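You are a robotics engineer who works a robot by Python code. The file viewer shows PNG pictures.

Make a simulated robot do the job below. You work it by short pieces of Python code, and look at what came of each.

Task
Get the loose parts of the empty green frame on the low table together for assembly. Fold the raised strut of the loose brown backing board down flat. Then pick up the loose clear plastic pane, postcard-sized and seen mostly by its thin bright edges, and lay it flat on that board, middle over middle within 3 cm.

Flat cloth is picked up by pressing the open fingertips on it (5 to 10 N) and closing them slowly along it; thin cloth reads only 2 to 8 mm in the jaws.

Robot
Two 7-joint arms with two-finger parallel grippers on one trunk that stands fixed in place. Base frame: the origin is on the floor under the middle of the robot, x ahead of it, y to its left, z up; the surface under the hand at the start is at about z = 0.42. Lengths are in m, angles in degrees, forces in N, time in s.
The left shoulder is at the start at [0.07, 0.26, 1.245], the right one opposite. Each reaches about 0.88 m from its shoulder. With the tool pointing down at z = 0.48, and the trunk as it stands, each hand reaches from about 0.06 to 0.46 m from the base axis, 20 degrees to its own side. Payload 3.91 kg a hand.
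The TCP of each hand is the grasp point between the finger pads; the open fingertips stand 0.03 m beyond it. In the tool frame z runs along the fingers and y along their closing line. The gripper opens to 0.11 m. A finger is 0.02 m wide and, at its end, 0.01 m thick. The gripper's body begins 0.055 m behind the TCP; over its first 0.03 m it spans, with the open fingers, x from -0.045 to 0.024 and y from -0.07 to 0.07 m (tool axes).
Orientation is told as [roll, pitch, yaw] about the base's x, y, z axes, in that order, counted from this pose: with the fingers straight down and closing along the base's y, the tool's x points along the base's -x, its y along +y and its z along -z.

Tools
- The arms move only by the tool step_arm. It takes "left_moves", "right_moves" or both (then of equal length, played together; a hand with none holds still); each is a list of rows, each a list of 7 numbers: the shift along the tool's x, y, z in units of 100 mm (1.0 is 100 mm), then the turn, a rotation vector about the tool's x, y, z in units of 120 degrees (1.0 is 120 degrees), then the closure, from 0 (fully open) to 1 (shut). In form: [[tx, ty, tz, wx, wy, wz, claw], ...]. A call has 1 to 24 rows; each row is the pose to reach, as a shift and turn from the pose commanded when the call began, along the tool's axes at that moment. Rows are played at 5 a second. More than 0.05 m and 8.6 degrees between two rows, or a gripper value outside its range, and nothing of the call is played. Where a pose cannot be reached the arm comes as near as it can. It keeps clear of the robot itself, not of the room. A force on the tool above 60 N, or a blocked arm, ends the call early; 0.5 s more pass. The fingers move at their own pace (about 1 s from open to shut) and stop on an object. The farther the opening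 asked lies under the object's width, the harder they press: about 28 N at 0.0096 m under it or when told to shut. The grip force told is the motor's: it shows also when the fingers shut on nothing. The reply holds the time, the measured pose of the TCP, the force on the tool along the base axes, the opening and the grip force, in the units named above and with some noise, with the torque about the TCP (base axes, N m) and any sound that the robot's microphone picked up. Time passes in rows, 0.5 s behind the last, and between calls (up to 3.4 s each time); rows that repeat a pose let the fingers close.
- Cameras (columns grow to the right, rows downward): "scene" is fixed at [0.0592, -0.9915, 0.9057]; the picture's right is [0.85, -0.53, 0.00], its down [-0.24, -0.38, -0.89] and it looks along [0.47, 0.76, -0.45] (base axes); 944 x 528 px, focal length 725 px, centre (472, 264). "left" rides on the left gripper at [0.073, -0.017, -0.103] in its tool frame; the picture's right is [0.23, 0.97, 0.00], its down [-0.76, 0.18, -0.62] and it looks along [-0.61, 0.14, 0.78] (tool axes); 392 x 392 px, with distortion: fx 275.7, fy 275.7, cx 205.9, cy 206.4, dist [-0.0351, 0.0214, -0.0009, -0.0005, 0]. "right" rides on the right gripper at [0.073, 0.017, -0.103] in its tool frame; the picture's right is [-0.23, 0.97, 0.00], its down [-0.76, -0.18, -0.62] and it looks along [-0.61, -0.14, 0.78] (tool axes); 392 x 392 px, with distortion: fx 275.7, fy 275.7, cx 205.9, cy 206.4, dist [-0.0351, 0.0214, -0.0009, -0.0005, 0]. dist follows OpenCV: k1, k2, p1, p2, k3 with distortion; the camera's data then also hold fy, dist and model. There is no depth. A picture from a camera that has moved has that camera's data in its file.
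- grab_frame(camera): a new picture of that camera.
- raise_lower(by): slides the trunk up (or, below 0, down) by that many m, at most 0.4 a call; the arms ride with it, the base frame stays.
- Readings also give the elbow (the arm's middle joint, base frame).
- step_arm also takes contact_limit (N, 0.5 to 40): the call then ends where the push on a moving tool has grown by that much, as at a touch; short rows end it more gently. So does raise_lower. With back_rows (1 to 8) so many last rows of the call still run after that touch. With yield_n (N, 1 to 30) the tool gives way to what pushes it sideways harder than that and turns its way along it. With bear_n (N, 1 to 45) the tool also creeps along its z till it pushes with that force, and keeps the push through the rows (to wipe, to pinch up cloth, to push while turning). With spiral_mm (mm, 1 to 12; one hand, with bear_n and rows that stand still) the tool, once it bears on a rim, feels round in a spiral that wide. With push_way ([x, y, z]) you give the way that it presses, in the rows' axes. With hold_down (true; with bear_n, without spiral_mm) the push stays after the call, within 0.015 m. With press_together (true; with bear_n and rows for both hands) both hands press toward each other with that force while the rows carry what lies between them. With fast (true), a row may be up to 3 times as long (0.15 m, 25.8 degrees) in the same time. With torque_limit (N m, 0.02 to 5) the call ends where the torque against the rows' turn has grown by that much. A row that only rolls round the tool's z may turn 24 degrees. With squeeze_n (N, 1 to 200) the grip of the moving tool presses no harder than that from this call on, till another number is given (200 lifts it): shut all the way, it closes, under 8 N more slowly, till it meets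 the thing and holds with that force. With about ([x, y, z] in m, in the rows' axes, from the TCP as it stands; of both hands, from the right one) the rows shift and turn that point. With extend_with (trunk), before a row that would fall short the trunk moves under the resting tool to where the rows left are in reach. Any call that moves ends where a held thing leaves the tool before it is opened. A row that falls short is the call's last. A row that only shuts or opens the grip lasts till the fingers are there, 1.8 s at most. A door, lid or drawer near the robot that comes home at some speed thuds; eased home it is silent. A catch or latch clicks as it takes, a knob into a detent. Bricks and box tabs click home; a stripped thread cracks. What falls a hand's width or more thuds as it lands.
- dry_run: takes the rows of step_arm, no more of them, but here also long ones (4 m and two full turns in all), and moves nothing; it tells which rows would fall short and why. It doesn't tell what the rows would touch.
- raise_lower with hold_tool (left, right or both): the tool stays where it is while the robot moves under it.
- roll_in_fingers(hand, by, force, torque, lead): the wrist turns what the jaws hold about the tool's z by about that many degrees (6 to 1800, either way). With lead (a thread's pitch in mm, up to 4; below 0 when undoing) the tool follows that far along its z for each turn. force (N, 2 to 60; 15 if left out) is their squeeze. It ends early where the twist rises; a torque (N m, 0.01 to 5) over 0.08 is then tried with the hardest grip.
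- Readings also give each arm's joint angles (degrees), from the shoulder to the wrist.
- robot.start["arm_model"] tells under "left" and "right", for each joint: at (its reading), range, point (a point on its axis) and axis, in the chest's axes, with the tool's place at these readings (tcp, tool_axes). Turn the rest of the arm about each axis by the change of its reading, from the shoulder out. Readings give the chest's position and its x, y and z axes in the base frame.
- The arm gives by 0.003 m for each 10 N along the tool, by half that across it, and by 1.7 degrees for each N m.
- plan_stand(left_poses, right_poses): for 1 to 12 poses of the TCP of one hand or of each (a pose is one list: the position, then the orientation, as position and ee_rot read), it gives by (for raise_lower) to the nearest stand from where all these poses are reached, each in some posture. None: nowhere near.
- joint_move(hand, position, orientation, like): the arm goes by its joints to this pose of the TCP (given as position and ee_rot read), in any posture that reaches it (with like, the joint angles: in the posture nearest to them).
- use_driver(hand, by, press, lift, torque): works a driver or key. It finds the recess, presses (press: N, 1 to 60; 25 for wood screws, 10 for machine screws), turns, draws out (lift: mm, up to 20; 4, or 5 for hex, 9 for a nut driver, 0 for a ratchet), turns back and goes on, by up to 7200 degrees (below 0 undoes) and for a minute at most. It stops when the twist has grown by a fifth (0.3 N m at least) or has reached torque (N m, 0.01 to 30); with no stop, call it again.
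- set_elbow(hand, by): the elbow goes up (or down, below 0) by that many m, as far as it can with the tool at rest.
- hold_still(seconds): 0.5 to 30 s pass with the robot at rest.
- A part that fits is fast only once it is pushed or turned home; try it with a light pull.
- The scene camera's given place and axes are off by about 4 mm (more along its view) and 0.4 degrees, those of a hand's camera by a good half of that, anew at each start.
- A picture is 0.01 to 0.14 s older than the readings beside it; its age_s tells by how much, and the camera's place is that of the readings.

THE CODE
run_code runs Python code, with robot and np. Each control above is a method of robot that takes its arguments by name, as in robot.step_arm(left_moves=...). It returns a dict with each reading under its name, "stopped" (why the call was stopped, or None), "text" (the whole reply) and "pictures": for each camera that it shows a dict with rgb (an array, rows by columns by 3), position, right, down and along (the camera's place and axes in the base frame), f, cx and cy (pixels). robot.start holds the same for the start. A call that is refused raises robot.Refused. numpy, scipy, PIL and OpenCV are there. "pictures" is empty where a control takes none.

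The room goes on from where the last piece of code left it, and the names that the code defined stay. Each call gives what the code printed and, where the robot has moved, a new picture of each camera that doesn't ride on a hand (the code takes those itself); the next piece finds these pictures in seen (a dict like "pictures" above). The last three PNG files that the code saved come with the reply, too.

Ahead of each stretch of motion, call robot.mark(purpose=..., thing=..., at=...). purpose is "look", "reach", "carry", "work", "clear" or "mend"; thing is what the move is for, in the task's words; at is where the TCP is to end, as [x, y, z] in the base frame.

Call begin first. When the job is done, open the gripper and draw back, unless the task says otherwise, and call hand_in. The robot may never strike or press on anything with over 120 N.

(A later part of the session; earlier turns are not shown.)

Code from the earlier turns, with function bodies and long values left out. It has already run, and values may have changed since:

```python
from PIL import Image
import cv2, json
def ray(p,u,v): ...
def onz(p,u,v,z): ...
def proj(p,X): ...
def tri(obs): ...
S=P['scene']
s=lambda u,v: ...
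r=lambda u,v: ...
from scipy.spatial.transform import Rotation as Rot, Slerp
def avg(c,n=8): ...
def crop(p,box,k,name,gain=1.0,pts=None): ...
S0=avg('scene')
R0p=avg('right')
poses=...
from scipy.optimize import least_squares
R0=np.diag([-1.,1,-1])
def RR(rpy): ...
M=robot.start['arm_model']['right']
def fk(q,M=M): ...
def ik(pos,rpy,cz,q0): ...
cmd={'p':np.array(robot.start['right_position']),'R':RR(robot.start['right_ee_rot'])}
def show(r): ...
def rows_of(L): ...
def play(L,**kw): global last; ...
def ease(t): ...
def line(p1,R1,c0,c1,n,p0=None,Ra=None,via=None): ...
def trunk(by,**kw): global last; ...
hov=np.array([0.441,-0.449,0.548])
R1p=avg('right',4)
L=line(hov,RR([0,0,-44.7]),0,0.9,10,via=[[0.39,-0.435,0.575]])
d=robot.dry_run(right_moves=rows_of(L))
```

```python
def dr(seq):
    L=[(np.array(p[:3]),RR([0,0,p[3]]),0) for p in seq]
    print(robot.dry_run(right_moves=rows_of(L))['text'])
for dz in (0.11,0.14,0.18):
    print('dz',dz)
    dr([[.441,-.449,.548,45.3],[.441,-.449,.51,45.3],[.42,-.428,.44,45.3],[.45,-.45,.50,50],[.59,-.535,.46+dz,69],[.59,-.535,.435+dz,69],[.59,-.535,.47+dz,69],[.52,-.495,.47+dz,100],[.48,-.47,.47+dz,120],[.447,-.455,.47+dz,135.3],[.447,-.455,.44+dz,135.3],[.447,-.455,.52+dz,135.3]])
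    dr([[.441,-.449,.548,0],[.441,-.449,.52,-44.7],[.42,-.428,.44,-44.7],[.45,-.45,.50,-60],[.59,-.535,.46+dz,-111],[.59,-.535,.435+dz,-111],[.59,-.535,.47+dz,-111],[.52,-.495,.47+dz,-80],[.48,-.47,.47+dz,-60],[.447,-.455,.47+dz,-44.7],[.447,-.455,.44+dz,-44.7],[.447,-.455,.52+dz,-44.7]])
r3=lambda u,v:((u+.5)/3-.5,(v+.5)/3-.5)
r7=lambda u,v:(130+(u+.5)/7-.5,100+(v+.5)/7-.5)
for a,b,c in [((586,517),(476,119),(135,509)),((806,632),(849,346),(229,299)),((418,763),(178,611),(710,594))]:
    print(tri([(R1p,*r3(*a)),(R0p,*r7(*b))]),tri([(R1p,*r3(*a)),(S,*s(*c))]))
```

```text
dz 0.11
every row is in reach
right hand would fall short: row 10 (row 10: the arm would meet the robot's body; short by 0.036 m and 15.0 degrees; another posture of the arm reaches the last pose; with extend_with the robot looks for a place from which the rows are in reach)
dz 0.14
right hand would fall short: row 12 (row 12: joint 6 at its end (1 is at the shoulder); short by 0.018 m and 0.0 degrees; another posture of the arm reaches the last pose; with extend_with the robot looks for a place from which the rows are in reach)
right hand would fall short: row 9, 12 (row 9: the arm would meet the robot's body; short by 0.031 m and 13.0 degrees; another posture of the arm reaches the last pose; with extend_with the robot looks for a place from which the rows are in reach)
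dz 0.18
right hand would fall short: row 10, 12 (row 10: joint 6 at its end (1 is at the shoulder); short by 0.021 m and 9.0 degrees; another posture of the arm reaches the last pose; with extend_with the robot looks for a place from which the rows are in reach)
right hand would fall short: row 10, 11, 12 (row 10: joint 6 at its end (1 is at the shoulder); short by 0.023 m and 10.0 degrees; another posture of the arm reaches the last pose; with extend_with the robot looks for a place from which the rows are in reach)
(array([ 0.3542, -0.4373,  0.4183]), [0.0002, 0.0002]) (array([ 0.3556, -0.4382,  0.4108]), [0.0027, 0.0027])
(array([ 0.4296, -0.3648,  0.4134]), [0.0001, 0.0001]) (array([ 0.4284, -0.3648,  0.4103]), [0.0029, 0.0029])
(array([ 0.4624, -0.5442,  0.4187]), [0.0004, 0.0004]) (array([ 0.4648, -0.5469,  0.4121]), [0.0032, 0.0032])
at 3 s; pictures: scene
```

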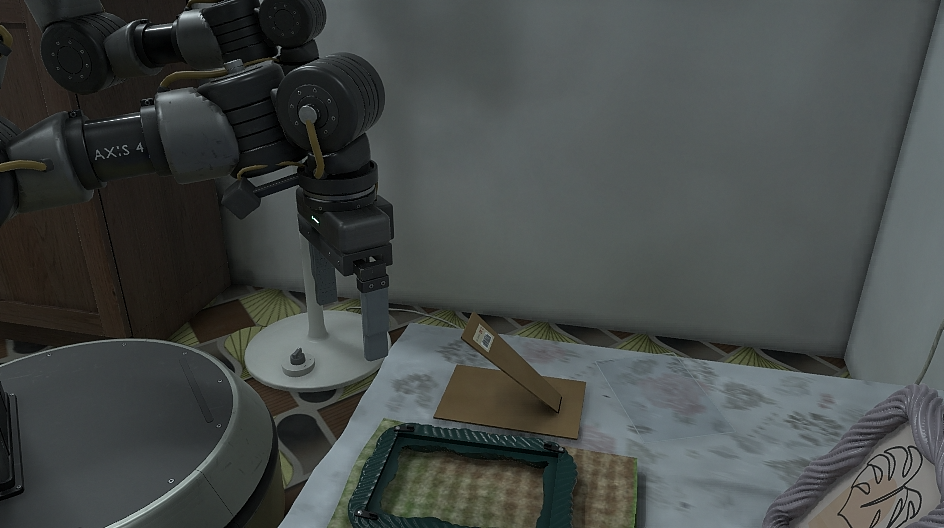

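```python
hov=np.array([0.438,-0.446,0.545])
robot.mark(purpose='reach',thing='raised strut of the brown backing board',at=hov.tolist())
L=line(hov,RR([0,0,45.3]),0,1.0,9,via=[[0.39,-0.435,0.575]])
d=robot.dry_run(right_moves=rows_of(L)); print(d['text'])
if 'every row' in d['text']:
    play(L)
    R2p=avg('right',4); S2=avg('scene',4); st2=last
    crop(R2p,(0,0,392,280),3,'r.png',1.4)
    crop(S2,(425,250,600,445),6,'a.png',1.6)
```

```text
every row is in reach
t 4.8 stop None 
 pos [0.4387, -0.4473, 0.546] [0.2, 0.1, 45.2] F [-0.8, 0.0, 0.9] T [0.01, 0.0, 0.01] w 0.0 21.4 
 q [9.6, 6.3, 21.6, 87.2, 14.2, -98.9, -81.6] elbow [0.1623, -0.3163, 0.7188] chest [0.0007, -0.0007, 1.0842] left [0.3865, -0.0089, 0.5865]
  | right joints allow a turn about the tool's z of: [300.0, -160.0]
at 5 s; pictures: scene, r.png, a.png
```

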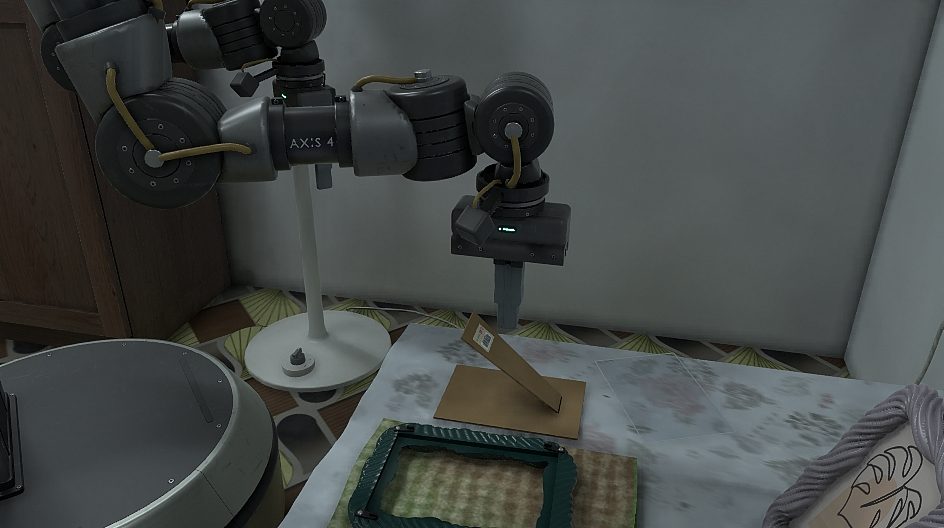

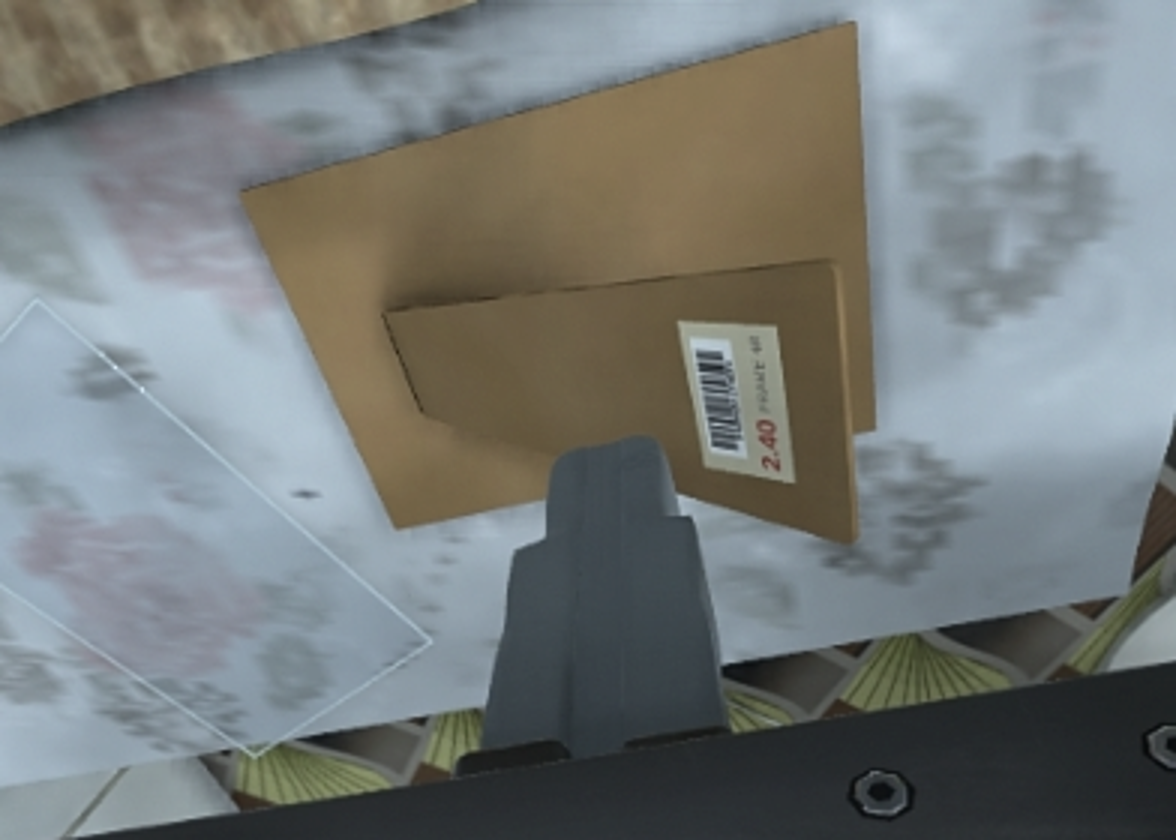

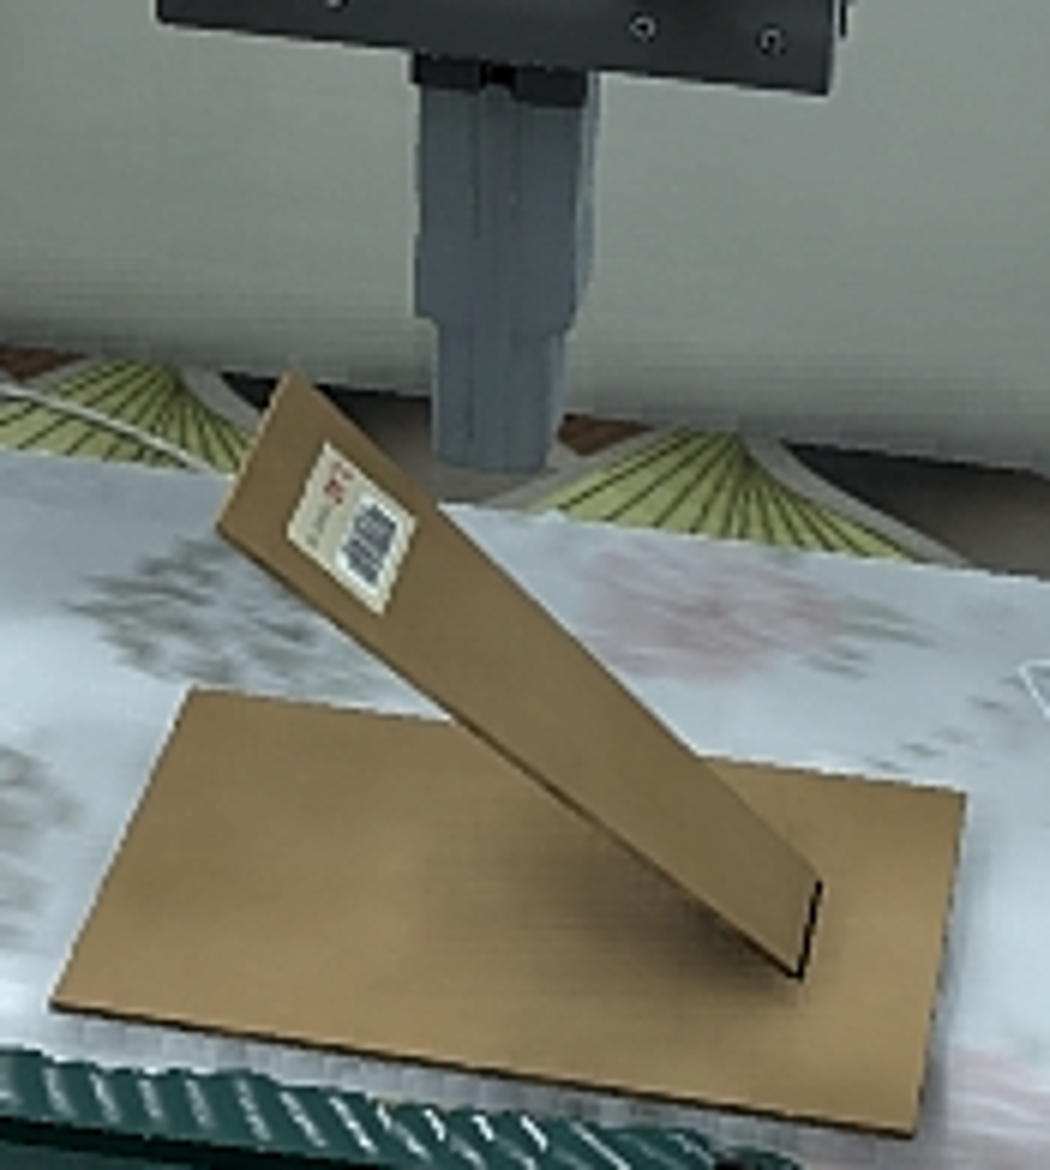

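```python
sa=lambda u,v:(425+(u+.5)/8-.5,300+(v+.5)/8-.5)
sb=lambda u,v:(585+(u+.5)/8-.5,340+(v+.5)/8-.5)
V={'S':S0,'R0':R0p,'R1':R1p,'R2':R2p}
O={'b_nl':{'S':sa(68,932),'R0':r7(476,119),'R1':r3(586,517),'R2':r3(856,22)},
'b_fl':{'S':sa(256,517),'R0':r7(849,346),'R1':r3(806,632),'R2':r3(876,429)},
'b_fr':{'S':sa(1290,658),'R0':r7(513,774),'R2':r3(397,529)},
'b_nr':{'S':sa(1221,1106),'R0':r7(178,611),'R1':r3(418,763),'R2':r3(241,192)},
'tipn':{'S':sa(295,297),'R0':r7(500,467),'R2':r3(833,263)},
'tipf':{'S':sa(393,94),'R0':r7(738,586),'R2':r3(852,544)},
'hn':{'S':sa(1064,902),'R0':r7(350,606),'R2':r3(386,313)},
'hf':{'S':sa(1091,774),'R2':r3(423,412)},
'p_fl':{'S':sb(82,172),'R0':r7(643,852),'R2':r3(431,642)},
'p_fr':{'S':sb(707,102),'R2':r3(256,755)},
'p_nl':{'S':sb(476,824),'R2':r3(37,298)},
'spot':{'S':sb(171,450),'R0':r7(415,797),'R2':r3(305,494)}}
def corr(p,x,hand):
    q=dict(p); B=np.array([p['right'],p['down'],p['along']]).T
    e=x[6:12] if hand else x[:6]
    q['position']=p['position']+B@e[:3]; B2=B@Rot.from_rotvec(e[3:]).as_matrix()
    q['right'],q['down'],q['along']=B2.T; return q
def BA(extra=None):
    ks=list(O); X0=np.array([tri([(V[c],*uv) for c,uv in O[k].items()])[0] for k in ks])
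    hv=[c for c in V if c!='S']
    def f(x):
        C={c:corr(V[c],x,c!='S') for c in V}; n=12+3*len(ks); X=dict(zip(ks,x[12:n].reshape(-1,3))); res=[]
        for i,c in enumerate(hv): C[c]=corr(C[c],x[n+6*i:n+6*i+6],False); res+=list(x[n+6*i:n+6*i+6]/([.0003]*3+[.001]*3))
        for k in ks:
            for c,uv in O[k].items(): res+=list((proj(C[c],X[k])-uv)/0.4)
        res+=list(x[:6]/[.003,.003,.005,.005,.005,.005])+list(x[6:12]/[.002,.002,.003,.003,.003,.003])
        zb=[X[k][2] for k in ks if k.startswith('b_')]; res+=list((zb-np.mean(zb))/.0002)
        zp=[X[k][2] for k in ks if k.startswith('p_')]; res+=list((zp-np.mean(zp))/.0002)
        if extra: res+=extra(X)
        return np.array(res)
    r=least_squares(f,np.r_[np.zeros(12),X0.ravel(),np.zeros(6*len(hv))],x_scale=.001)
    return r.x[:12],dict(zip(ks,r.x[12:12+3*len(ks)].reshape(-1,3))),r
xc,X,rr=BA()
print(xc,np.sqrt(np.mean(rr.fun**2)))
for k in X: print(k,X[k])
D=lambda a,b:round(float(np.linalg.norm(X[a]-X[b])),4)
print(D('b_nl','b_fl'),D('b_fl','b_fr'),D('b_fr','b_nr'),D('b_nr','b_nl'),D('p_fl','p_fr'),D('p_fl','p_nl'))
H=(X['hn']+X['hf'])/2;T=(X['tipn']+X['tipf'])/2
print(H,T,np.linalg.norm(T-H),np.degrees(np.arcsin((T-H)[2]/np.linalg.norm(T-H))),np.degrees(np.arctan2((T-H)[1],(T-H)[0])))
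```

```text
[-0.0024 -0.0015  0.0022  0.008  -0.0008 -0.0056 -0.0002 -0.0013 -0.0012
 -0.0001  0.0016 -0.0002] 0.497505350698246
b_nl [ 0.3523 -0.4363  0.4196]
b_fl [ 0.4237 -0.3642  0.4196]
b_fr [ 0.5325 -0.4712  0.4195]
b_nr [ 0.4608 -0.5434  0.4195]
tipn [ 0.3864 -0.4383  0.5095]
tipf [ 0.4254 -0.3987  0.5082]
hn [ 0.4691 -0.5005  0.4202]
hf [ 0.4897 -0.4804  0.4211]
p_fl [ 0.5713 -0.4419  0.4179]
p_fr [ 0.6653 -0.4776  0.4179]
p_nl [ 0.5165 -0.5833  0.4179]
spot [ 0.5376 -0.5009  0.4164]
0.1015 0.1526 0.1017 0.1524 0.1006 0.1516
[ 0.4794 -0.4905  0.4207] [ 0.4059 -0.4185  0.5089] 0.13552189538577947 40.60783824129493 135.58786684646685
at 5 s; pictures: none, as the robot has not moved
```

```python
u=np.array([np.cos(np.radians(135.45)),np.sin(np.radians(135.45)),0]); ez=np.array([0,0,1.])
def arc(a,r=0.11): a=np.radians(a); return H+r*(np.cos(a)*u+np.sin(a)*ez)-0.009*u+0.03*ez
Rf=cmd['R']
L=[(arc(50,0.113),Rf,1)]+[(arc(a),Rf,1) for a in (46,42,38,34,30,26,22,18,14,10,7,4.5,3,2,1,0.2,-0.6,-1.4,-2.2)]
print(L[0][0],L[-1][0]); d=robot.dry_run(right_moves=rows_of(L)); print(d['text'])
if 'every row' in d['text']:
    robot.mark(purpose='work',thing='raised strut of the brown backing board',at=arc(0.7).tolist())
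    play(L,contact_limit=5)
    R3p=avg('right',4); S3=avg('scene',4); st3=last
    crop(R3p,(0,0,392,280),3,'r.png',1.4)
    crop(S3,(415,300,600,445),6,'a.png',1.6)
```

```text
[ 0.4341 -0.4458  0.5372] [ 0.4075 -0.4197  0.4464]
every row is in reach
t 10.1 stop stopped in row 18 (right hand): the force on the tool changed by as much as was asked; the commanded pose now lies on the row's line, as far along as the tool got 
 pos [0.4084, -0.4192, 0.4545] [0.1, 0.0, 45.2] F [0.2, -0.1, 0.9] T [0.0, -0.03, 0.03] w 0.0 21.6 
 q [6.2, 1.3, 24.2, 77.2, 12.3, -83.3, -81.5] elbow [0.1362, -0.2808, 0.711] chest [0.0004, -0.0005, 1.0841] left [0.3864, -0.0088, 0.5864]
  | right joints allow a turn about the tool's z of: [360.0, -260.0]
  | stopped in row 18 (right hand): the force on the tool changed by as much as was asked; the commanded pose now lies on the row's line, as far along as the tool got
at 10 s; pictures: scene, r.png, a.png
```

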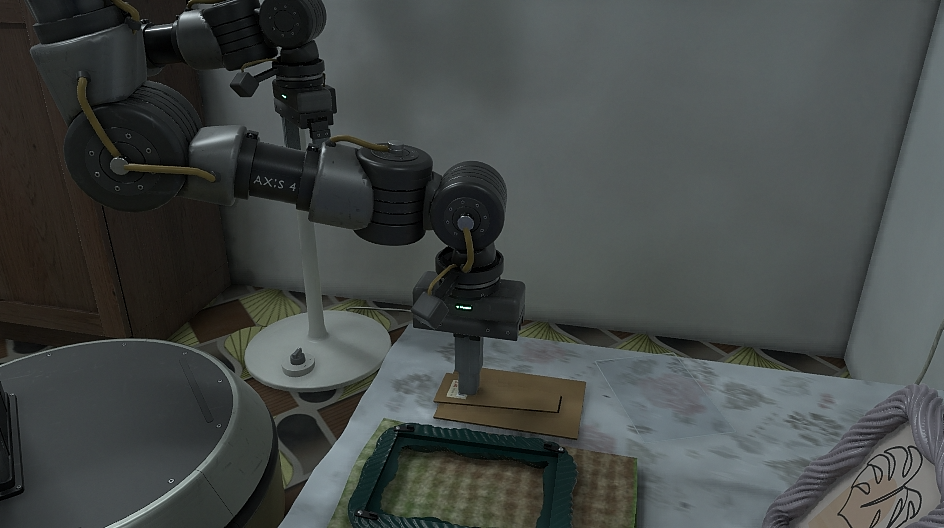

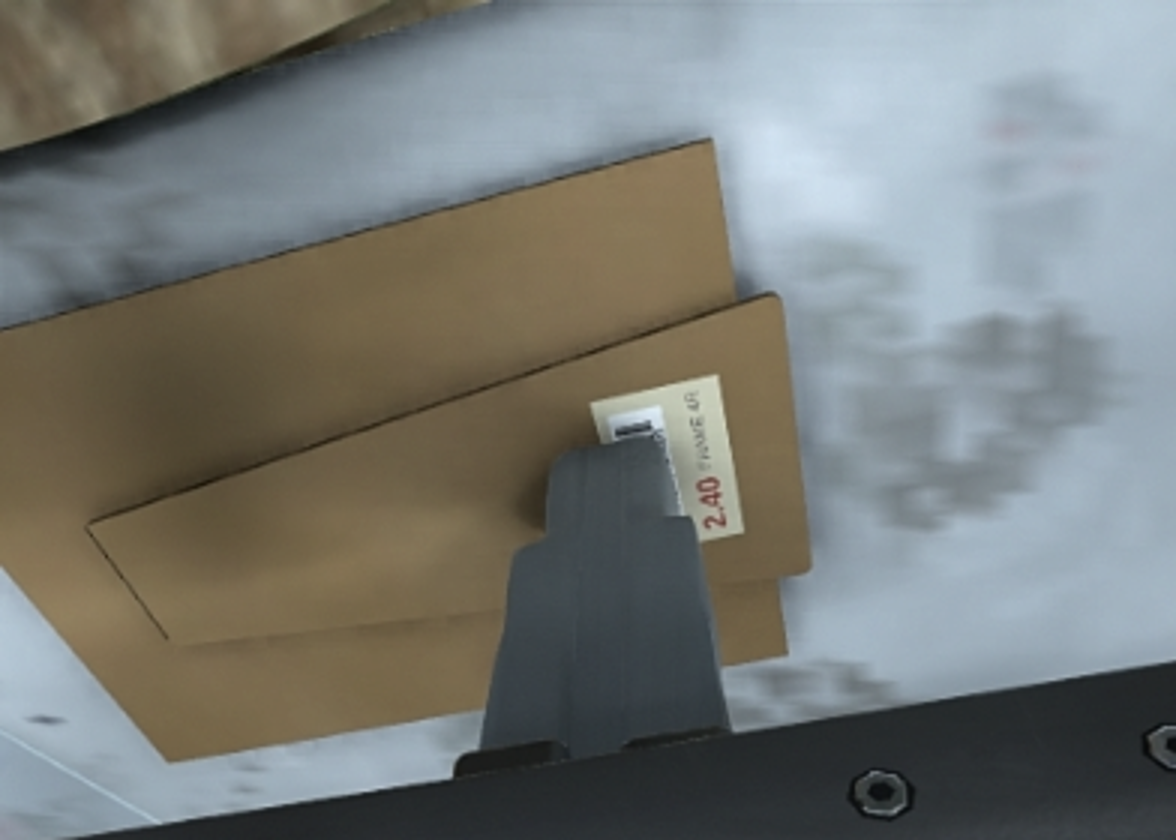

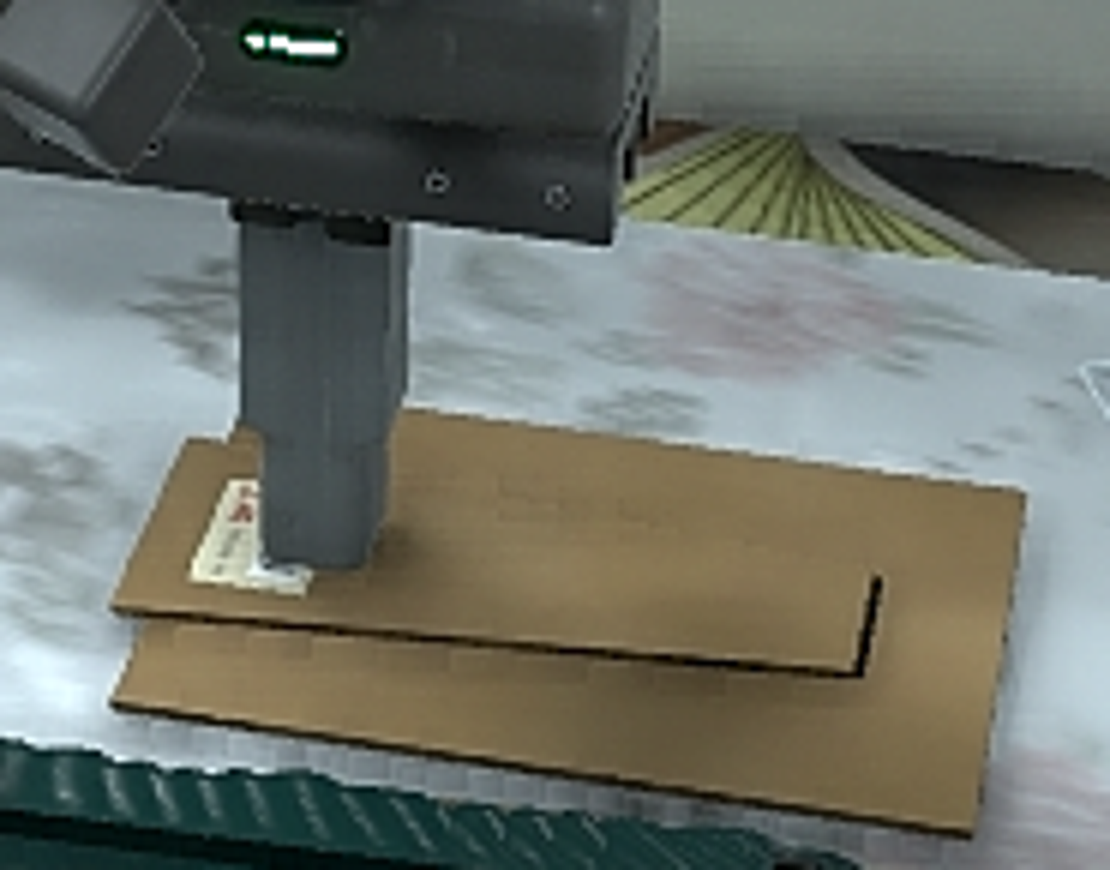

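```python
pc=(X['p_fr']+X['p_nl'])/2
hov=np.array([pc[0],pc[1],0.602])
L=line(hov,RR([0,0,68.9]),1,0,12,via=[[0.41,-0.42,0.56],[0.50,-0.475,0.60]])
L=[(p,Rm,float(np.clip(1-(i-1)/7,0,1))) for i,(p,Rm,c) in enumerate(L)]
d=robot.dry_run(right_moves=rows_of(L)); print(d['text'])
if 'every row' in d['text']:
    robot.mark(purpose='reach',thing='clear plastic pane',at=[float(pc[0]),float(pc[1]),0.449])
    play(L)
    R4p=avg('right',4); S4=avg('scene',4); st4=last
    crop(R4p,(0,0,392,280),3,'r.png',1.4)
    crop(S4,(415,340,755,460),5,'a.png',1.6)
```

```text
every row is in reach
t 12.9 stop None 
 pos [0.5902, -0.5305, 0.6034] [-0.1, 0.2, 69.1] F [-0.5, 1.1, 0.0] T [-0.02, 0.0, 0.01] w 0.11 0.0 
 q [38.7, 18.2, 21.2, 47.8, -2.2, -89.8, -94.6] elbow [0.3156, -0.3886, 0.8269] chest [0.0005, -0.0007, 1.0842] left [0.3864, -0.009, 0.5865]
  | right joints allow a turn about the tool's z of: [330.0, -140.0]
at 13 s; pictures: scene, r.png, a.png
```

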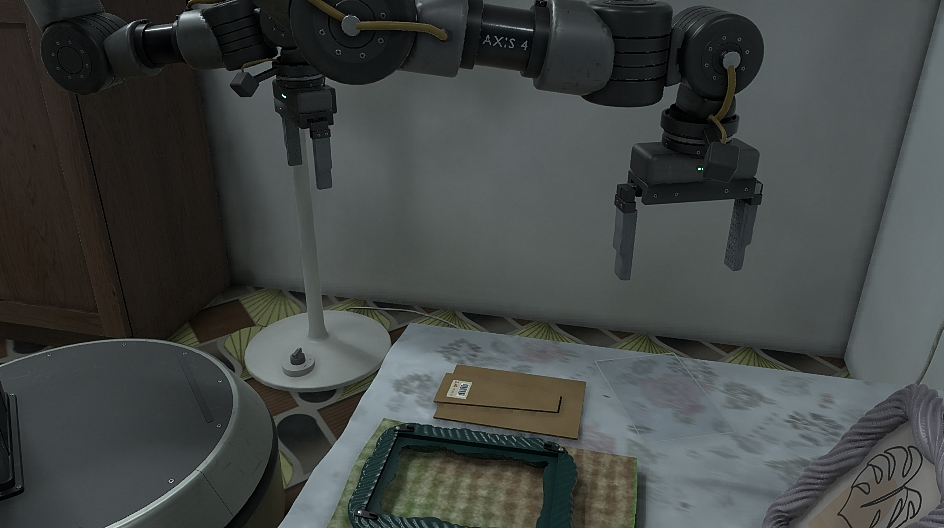

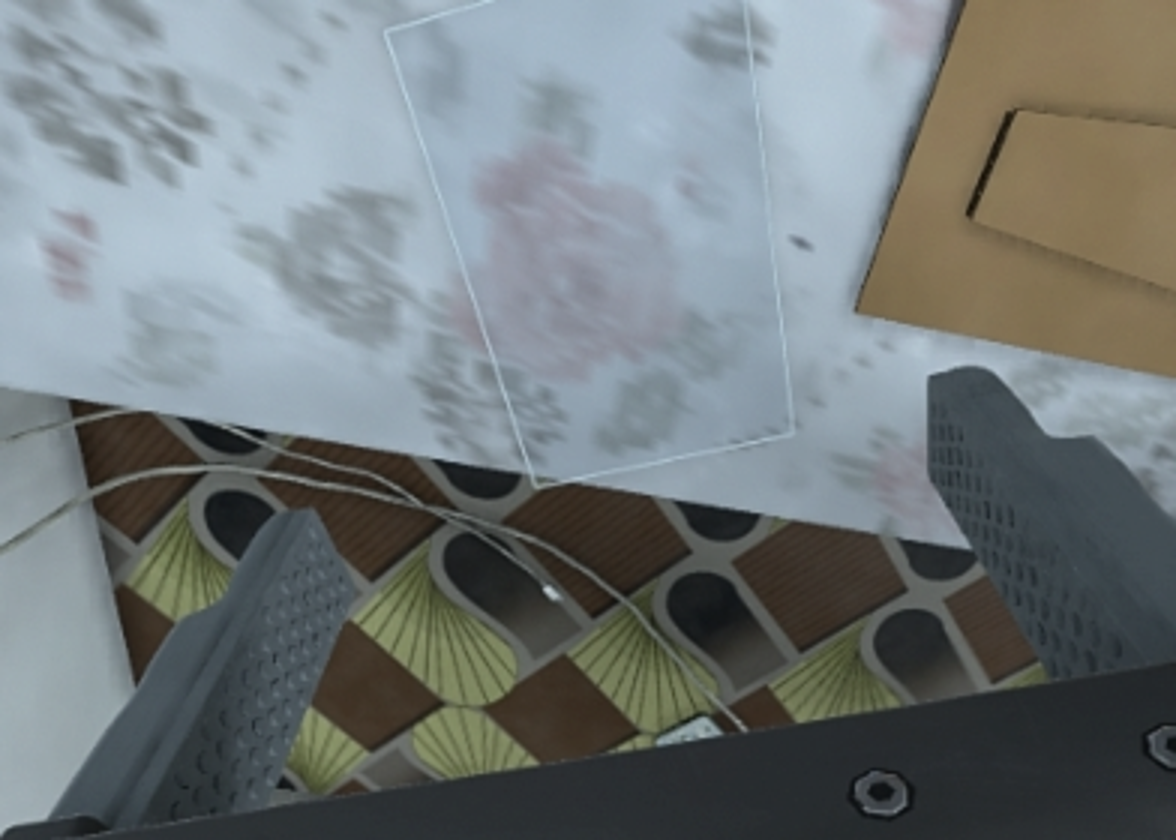

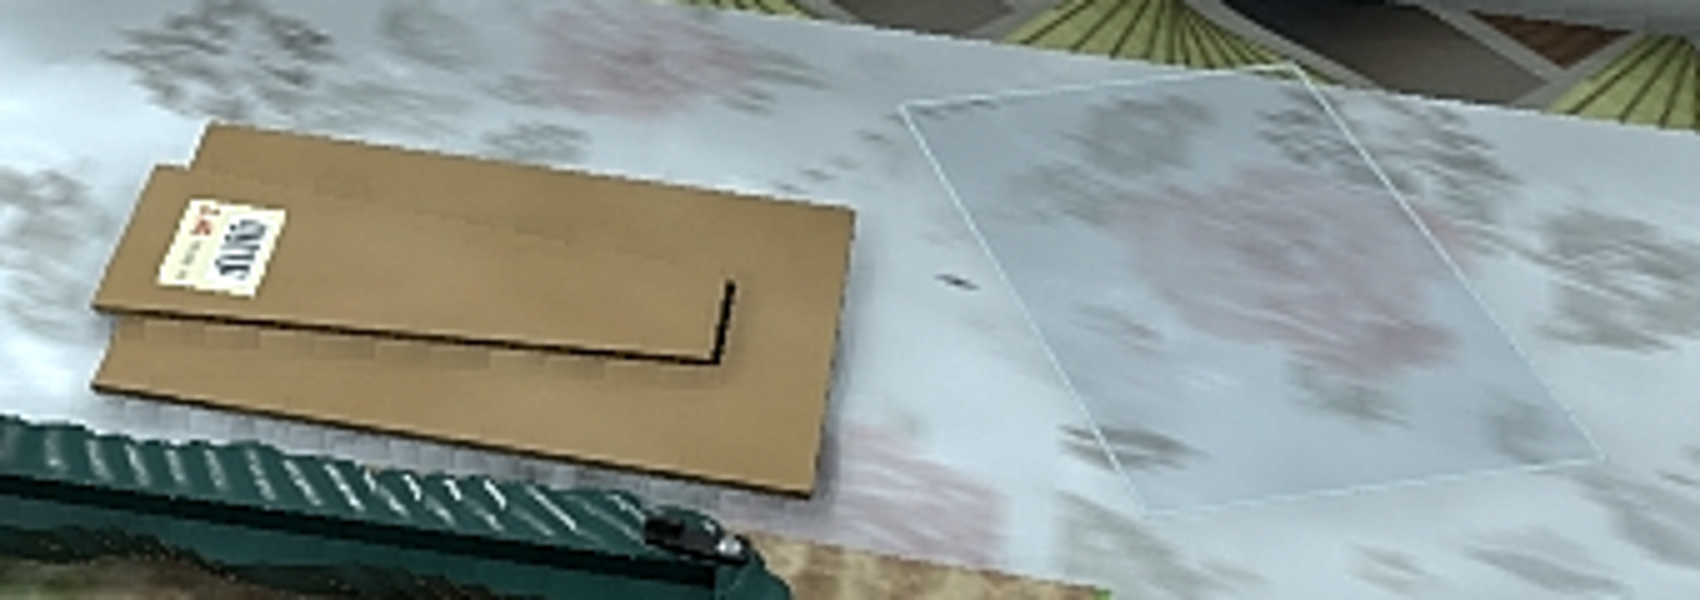

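```python
V['R4']=R4p; V['R3']=R3p
O['p_fl']['R4']=r3(794,433);O['p_fr']['R4']=r3(536,487);O['p_nr']={'S':sb(1209,733),'R4':r3(386,34)}
O['spot']['R4']=r3(801,242);O['b_fr']['R4']=r3(860,313);O['b_nl']['R3']=r3(712,140);O['b_fl']['R3']=r3(788,654);O['b_fr']['R3']=r3(168,762);O['spot']['R3']=r3(43,720)
xc,X,rr=BA(); print(xc,np.sqrt(np.mean(rr.fun**2)))
for k in X: print(k,X[k])
pc=np.mean([X[k] for k in X if k.startswith('p_')],0);print(pc,D('p_fl','p_fr'),D('p_nl','p_nr'),D('p_fl','p_nl'))
trunk(-0.13)
R5p=avg('right',6); S5=avg('scene',4); st5=last
crop(R5p,(0,0,392,280),3,'r.png',1.4)
crop(S5,(570,300,770,460),6,'a.png',1.6)
```

```text
[-0.0019 -0.0023  0.0039  0.0066 -0.0009 -0.0059  0.0005 -0.0007  0.0005
  0.0012  0.0006 -0.0025] 0.5661426369950963
b_nl [ 0.353  -0.4364  0.4194]
b_fl [ 0.4241 -0.3644  0.4193]
b_fr [ 0.5325 -0.4711  0.4193]
b_nr [ 0.4614 -0.5431  0.4193]
tipn [ 0.3871 -0.438   0.5091]
tipf [ 0.4259 -0.3986  0.5078]
hn [ 0.4697 -0.5003  0.4198]
hf [ 0.4902 -0.4802  0.4206]
p_fl [ 0.5714 -0.4418  0.4173]
p_fr [ 0.6659 -0.4774  0.4173]
p_nl [ 0.5172 -0.5829  0.4174]
spot [ 0.5384 -0.5009  0.4157]
p_nr [ 0.6121 -0.6188  0.4173]
[ 0.5917 -0.5302  0.4173] 0.1009 0.1014 0.1512
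t 15.1 stop None 
 pos [0.5909, -0.5306, 0.4732] [-0.2, 0.2, 69.1] F [-0.1, 0.5, -0.8] T [0.01, -0.01, 0.02] w 0.11 0.1 
 q [38.7, 17.9, 21.0, 47.9, 0.6, -89.7, -96.9] elbow [0.3157, -0.3889, 0.6953] chest [0.0003, 0.0002, 0.9549] left [0.3868, -0.0081, 0.4577]
at 15 s; pictures: scene, r.png, a.png
```

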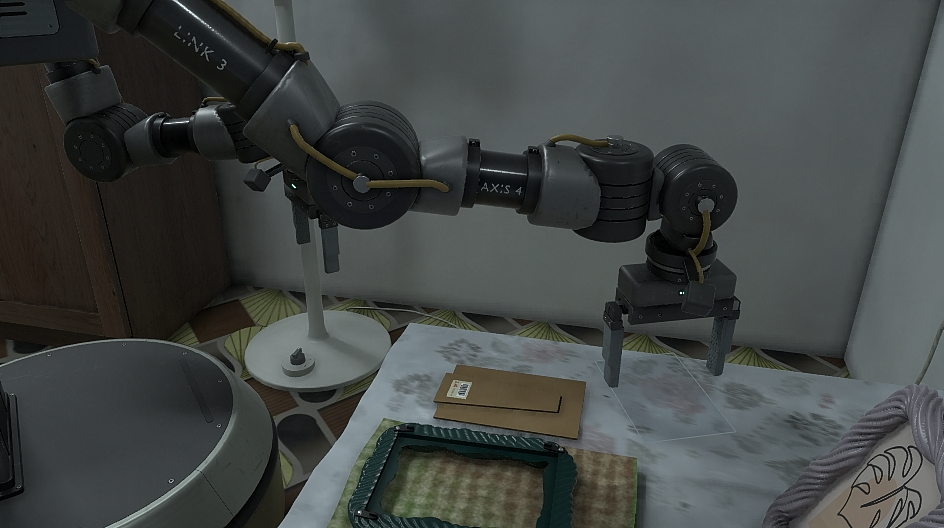

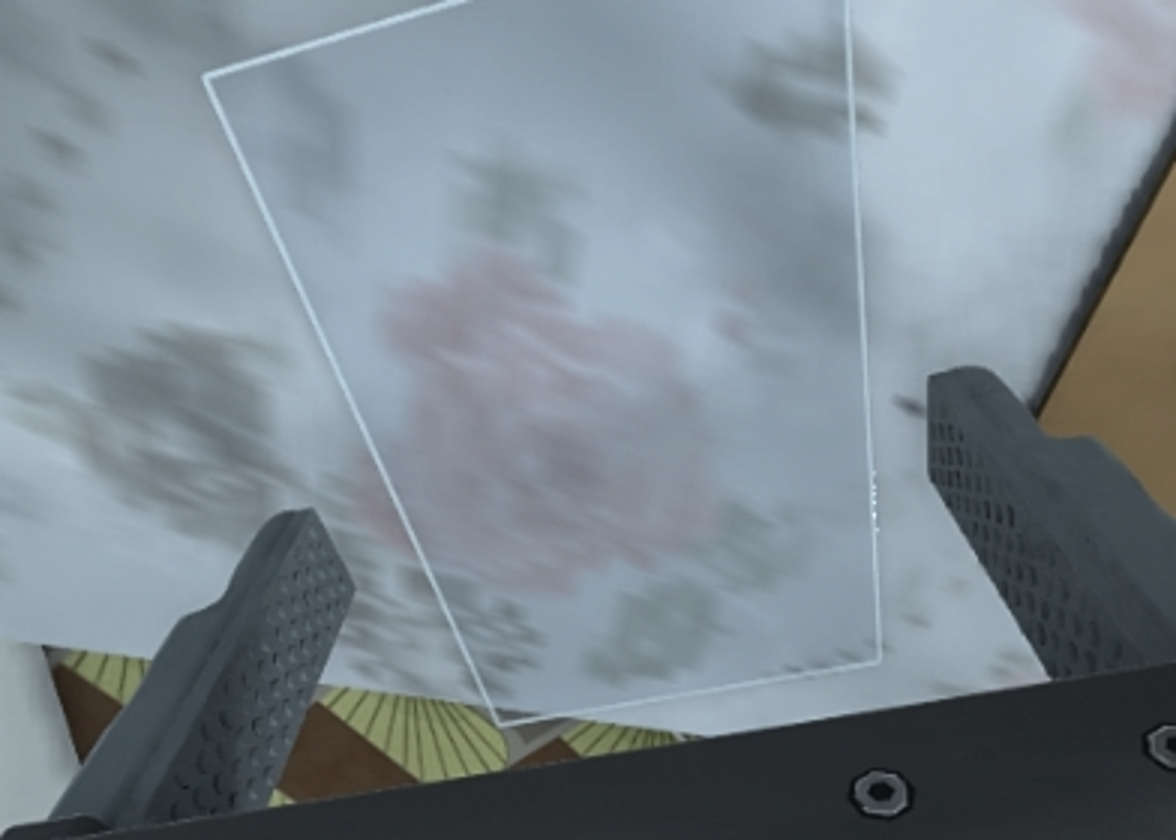

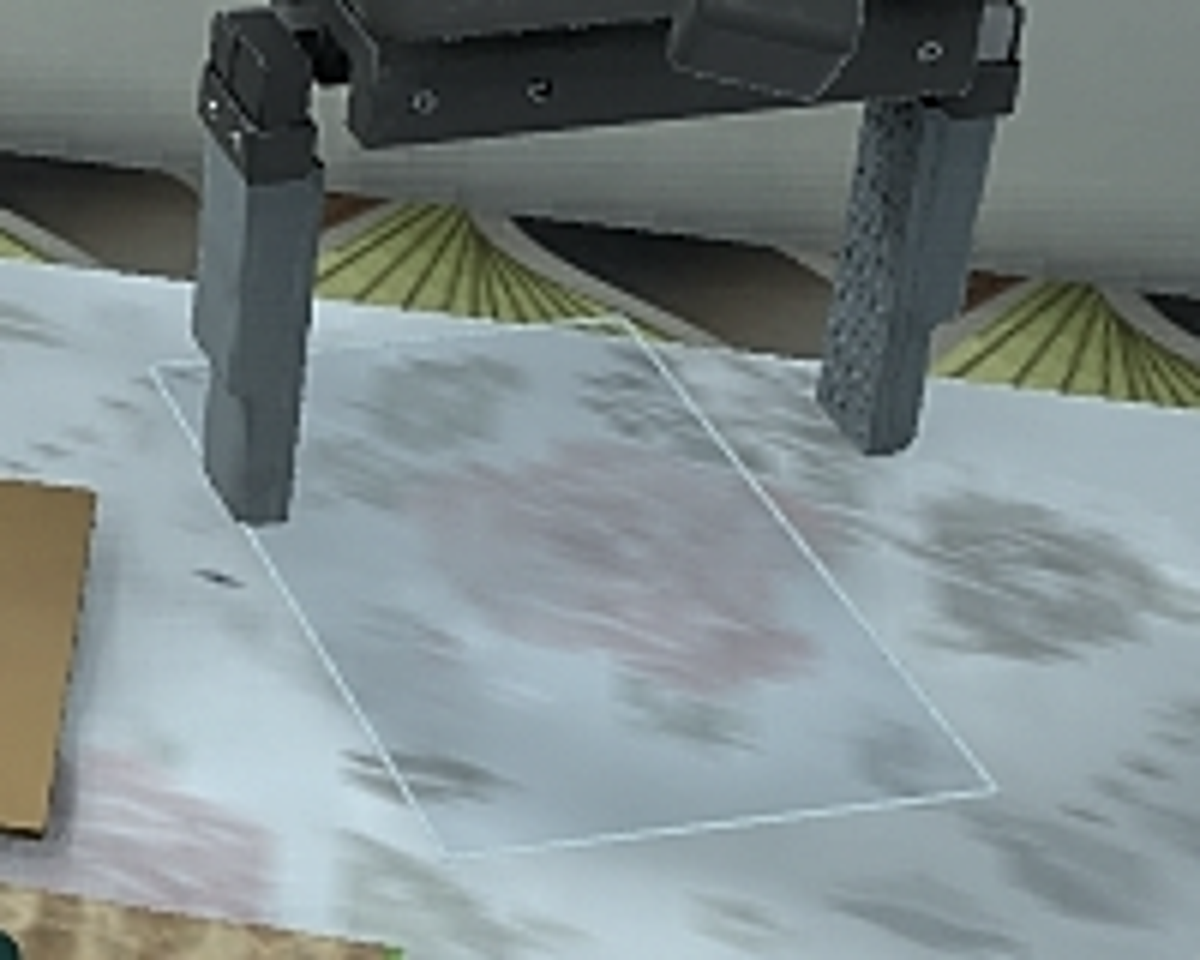

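```python
V['R5']=R5p
O['p_fl']['R5']=r3(880,660);O['p_fr']['R5']=r3(499,725);O['p_nr']['R5']=r3(207,78);O['spot']['R5']=r3(909,405)
xc,X,rr=BA(); print(xc,np.sqrt(np.mean(rr.fun**2)))
pc=np.mean([X[k] for k in X if k.startswith('p_')],0);print(pc,D('p_fl','p_fr'),D('p_nl','p_nr'),D('p_fl','p_nl'),X['spot'],X['b_nl'])
dl=X['p_fl']+X['p_fr']-X['p_nl']-X['p_nr'];print(np.degrees(np.arctan2(dl[1],dl[0])))
C5=corr(R5p,xc,True); tp=np.array(st5['right_position']);Rt=RR(st5['right_ee_rot'])
for k in ['p_fl','p_fr','p_nl','p_nr']: print(k,Rt.T@(X[k]-tp))
for uv in [(313,509),(355,590),(928,377),(929,478)]: print(Rt.T@(onz(C5,*r3(*uv),tp[2]-.03)-tp))
CS=corr(S5,xc,False)
for uv in [(287,520),(866,454),(817,398)]: print(Rt.T@(onz(CS,570+(uv[0]+.5)/6-.5,300+(uv[1]+.5)/6-.5,tp[2]-.03)-tp))
rs=[robot.grab_frame(camera='right') for _ in range(10)]
print(rs[0].keys()); print(cmd)
B=np.array([R5p['right'],R5p['down'],R5p['along']]).T; B0=np.array([R0p['right'],R0p['down'],R0p['along']]).T
print(Rot.from_matrix(B@B0.T).as_euler('xyz',degrees=True))
```

```text
[-0.002  -0.002   0.0037  0.0068 -0.0006 -0.0053  0.0005 -0.0005  0.0006
  0.0021  0.0002 -0.0018] 0.5887364232964728
[ 0.5914 -0.5305  0.4173] 0.1012 0.1011 0.1511 [ 0.5386 -0.5011  0.4152] [ 0.353  -0.4364  0.4192]
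68.9985190462393
p_fl [-0.0759  0.0502  0.0554]
p_fr [-0.0765 -0.051   0.0558]
p_nl [0.0752 0.0504 0.0559]
p_nr [ 0.0752 -0.0506  0.0563]
[ 0.0098 -0.0556  0.0302]
[-0.0092 -0.0558  0.0302]
[0.01   0.0552 0.0298]
[-0.0093  0.0553  0.0298]
[0.012  0.0574 0.0298]
[ 0.0117 -0.0552  0.0302]
[-0.0069 -0.0549  0.0302]
dict_keys(['stopped', 'text', 'taken', 'pictures'])
{'p': array([ 0.5909, -0.5304,  0.472 ]), 'R': array([[-0.36 , -0.933,  0.   ],
       [-0.933,  0.36 , -0.   ],
       [-0.   , -0.   , -1.   ]])}
[-0.3527  0.1009 68.9116]
at 15 s; pictures: none, as the robot has not moved
```

```python
Rg=Rot.from_euler('xyz',[0.15,-0.1,0],degrees=True).as_matrix()@RR([0,0,68.9])
L=[(np.array([0.5913,-0.5304,z]),Rg,0) for z in (0.468,0.463,0.458,0.454,0.4515,0.450,0.449,0.448,0.447,0.446,0.445,0.444,0.443,0.442)]
d=robot.dry_run(right_moves=rows_of(L)); print(d['text'])
if 'every row' in d['text']:
    robot.mark(purpose='reach',thing='clear plastic pane',at=[0.5913,-0.5304,0.448])
    play(L,contact_limit=4)
    R6p=avg('right',6); S6=avg('scene',4); st6=last
    crop(R6p,(0,0,392,280),3,'r.png',1.4)
    crop(S6,(570,300,770,460),6,'a.png',1.6)
```

```text
every row is in reach
t 17.9 stop stopped in row 11 (right hand): the force on the tool changed by as much as was asked; the commanded pose now lies on the row's line, as far along as the tool got 
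 pos [0.591, -0.5309, 0.4499] [0.0, 0.1, 69.1] F [-0.3, -0.3, 1.0] T [0.0, -0.03, 0.0] w 0.1099 0.2 
 q [39.8, 18.4, 20.7, 41.4, 0.1, -84.6, -96.5] elbow [0.3224, -0.3885, 0.7021] chest [0.0002, 0.0003, 0.9548] left [0.3867, -0.0079, 0.4573]
  | right joints allow a turn about the tool's z of: [320.0, -130.0]
  | stopped in row 11 (right hand): the force on the tool changed by as much as was asked; the commanded pose now lies on the row's line, as far along as the tool got
at 18 s; pictures: scene, r.png, a.png
```

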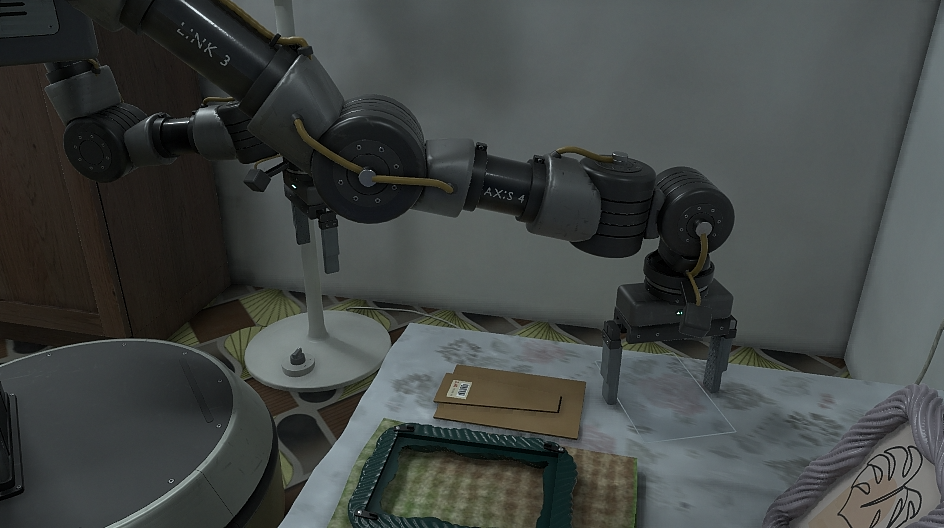

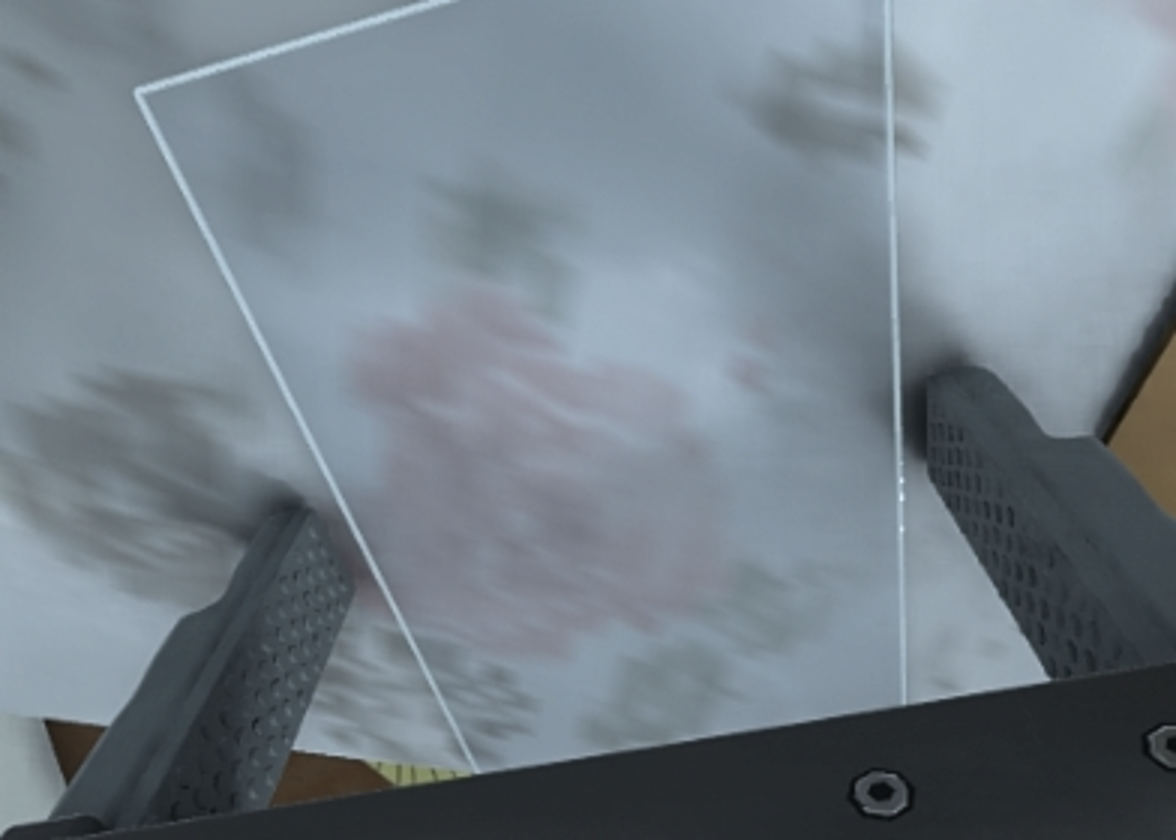

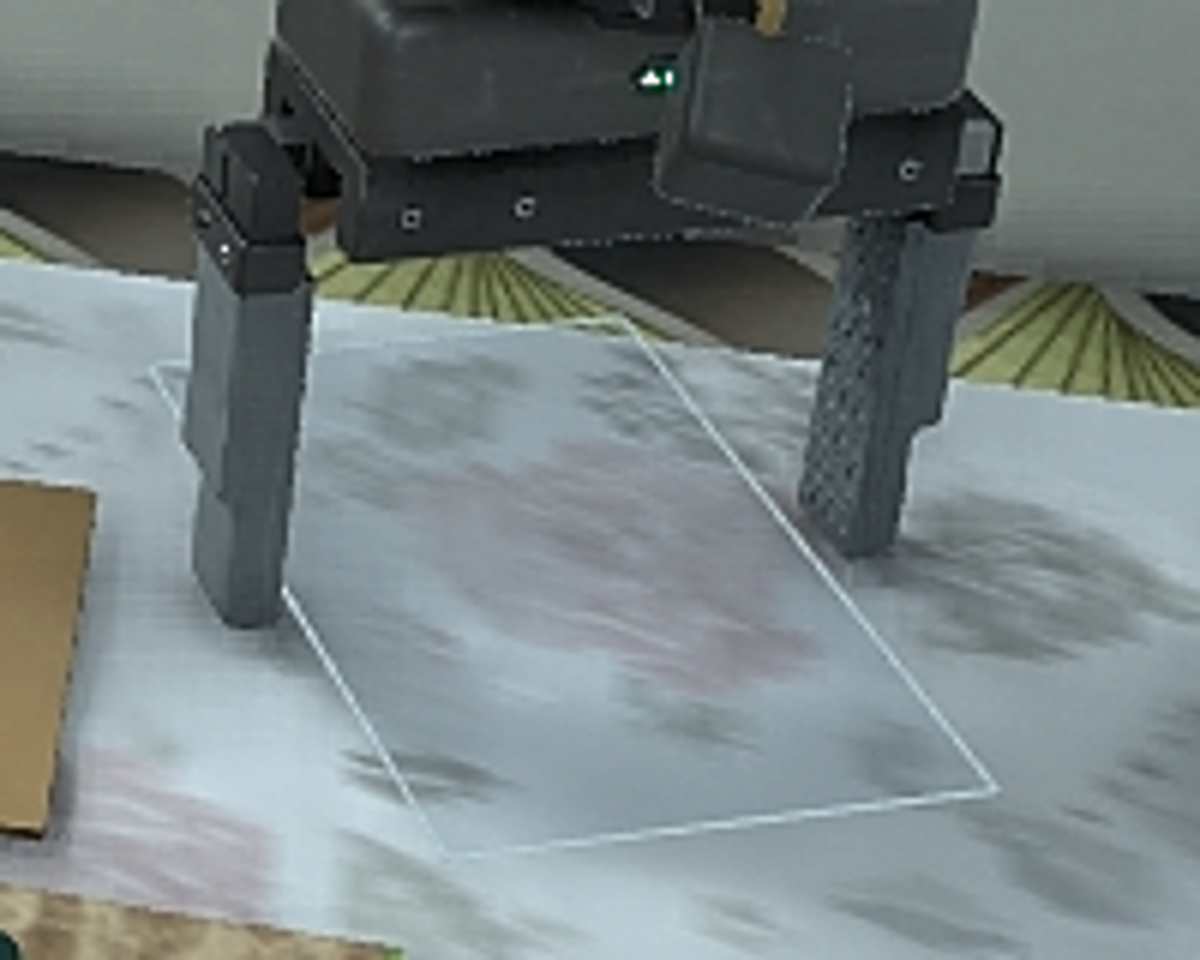

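```python
robot.mark(purpose='reach',thing='clear plastic pane',at=[0.591,-0.5307,0.449])
rows=[[0,0,0,0,0,0,c] for c in (0,0,0,0.04,0.08,0.12,0.16,0.2)]
r=robot.step_arm(right_moves=rows,bear_n=4,squeeze_n=12); last=r; show(r)
cmd['p']=np.array(r['right_position']);cmd['R']=Rg
R7p=avg('right',6); S7=avg('scene',4); st7=last
crop(R7p,(0,0,392,280),3,'r.png',1.4)
crop(S7,(570,300,770,460),6,'a.png',1.6)
```

```text
t 20.1 stop None 
 pos [0.5911, -0.5305, 0.4499] [0.0, 0.1, 69.2] F [1.3, -0.6, 2.7] T [0.05, 0.11, 0.02] w 0.1012 10.4 
 q [39.7, 18.3, 20.7, 41.5, 0.0, -84.6, -96.5] elbow [0.3224, -0.3885, 0.7021] chest [0.0003, 0.0003, 0.9548] left [0.3867, -0.008, 0.4572]
  | right joints allow a turn about the tool's z of: [320.0, -120.0]
at 20 s; pictures: scene, r.png, a.png
```

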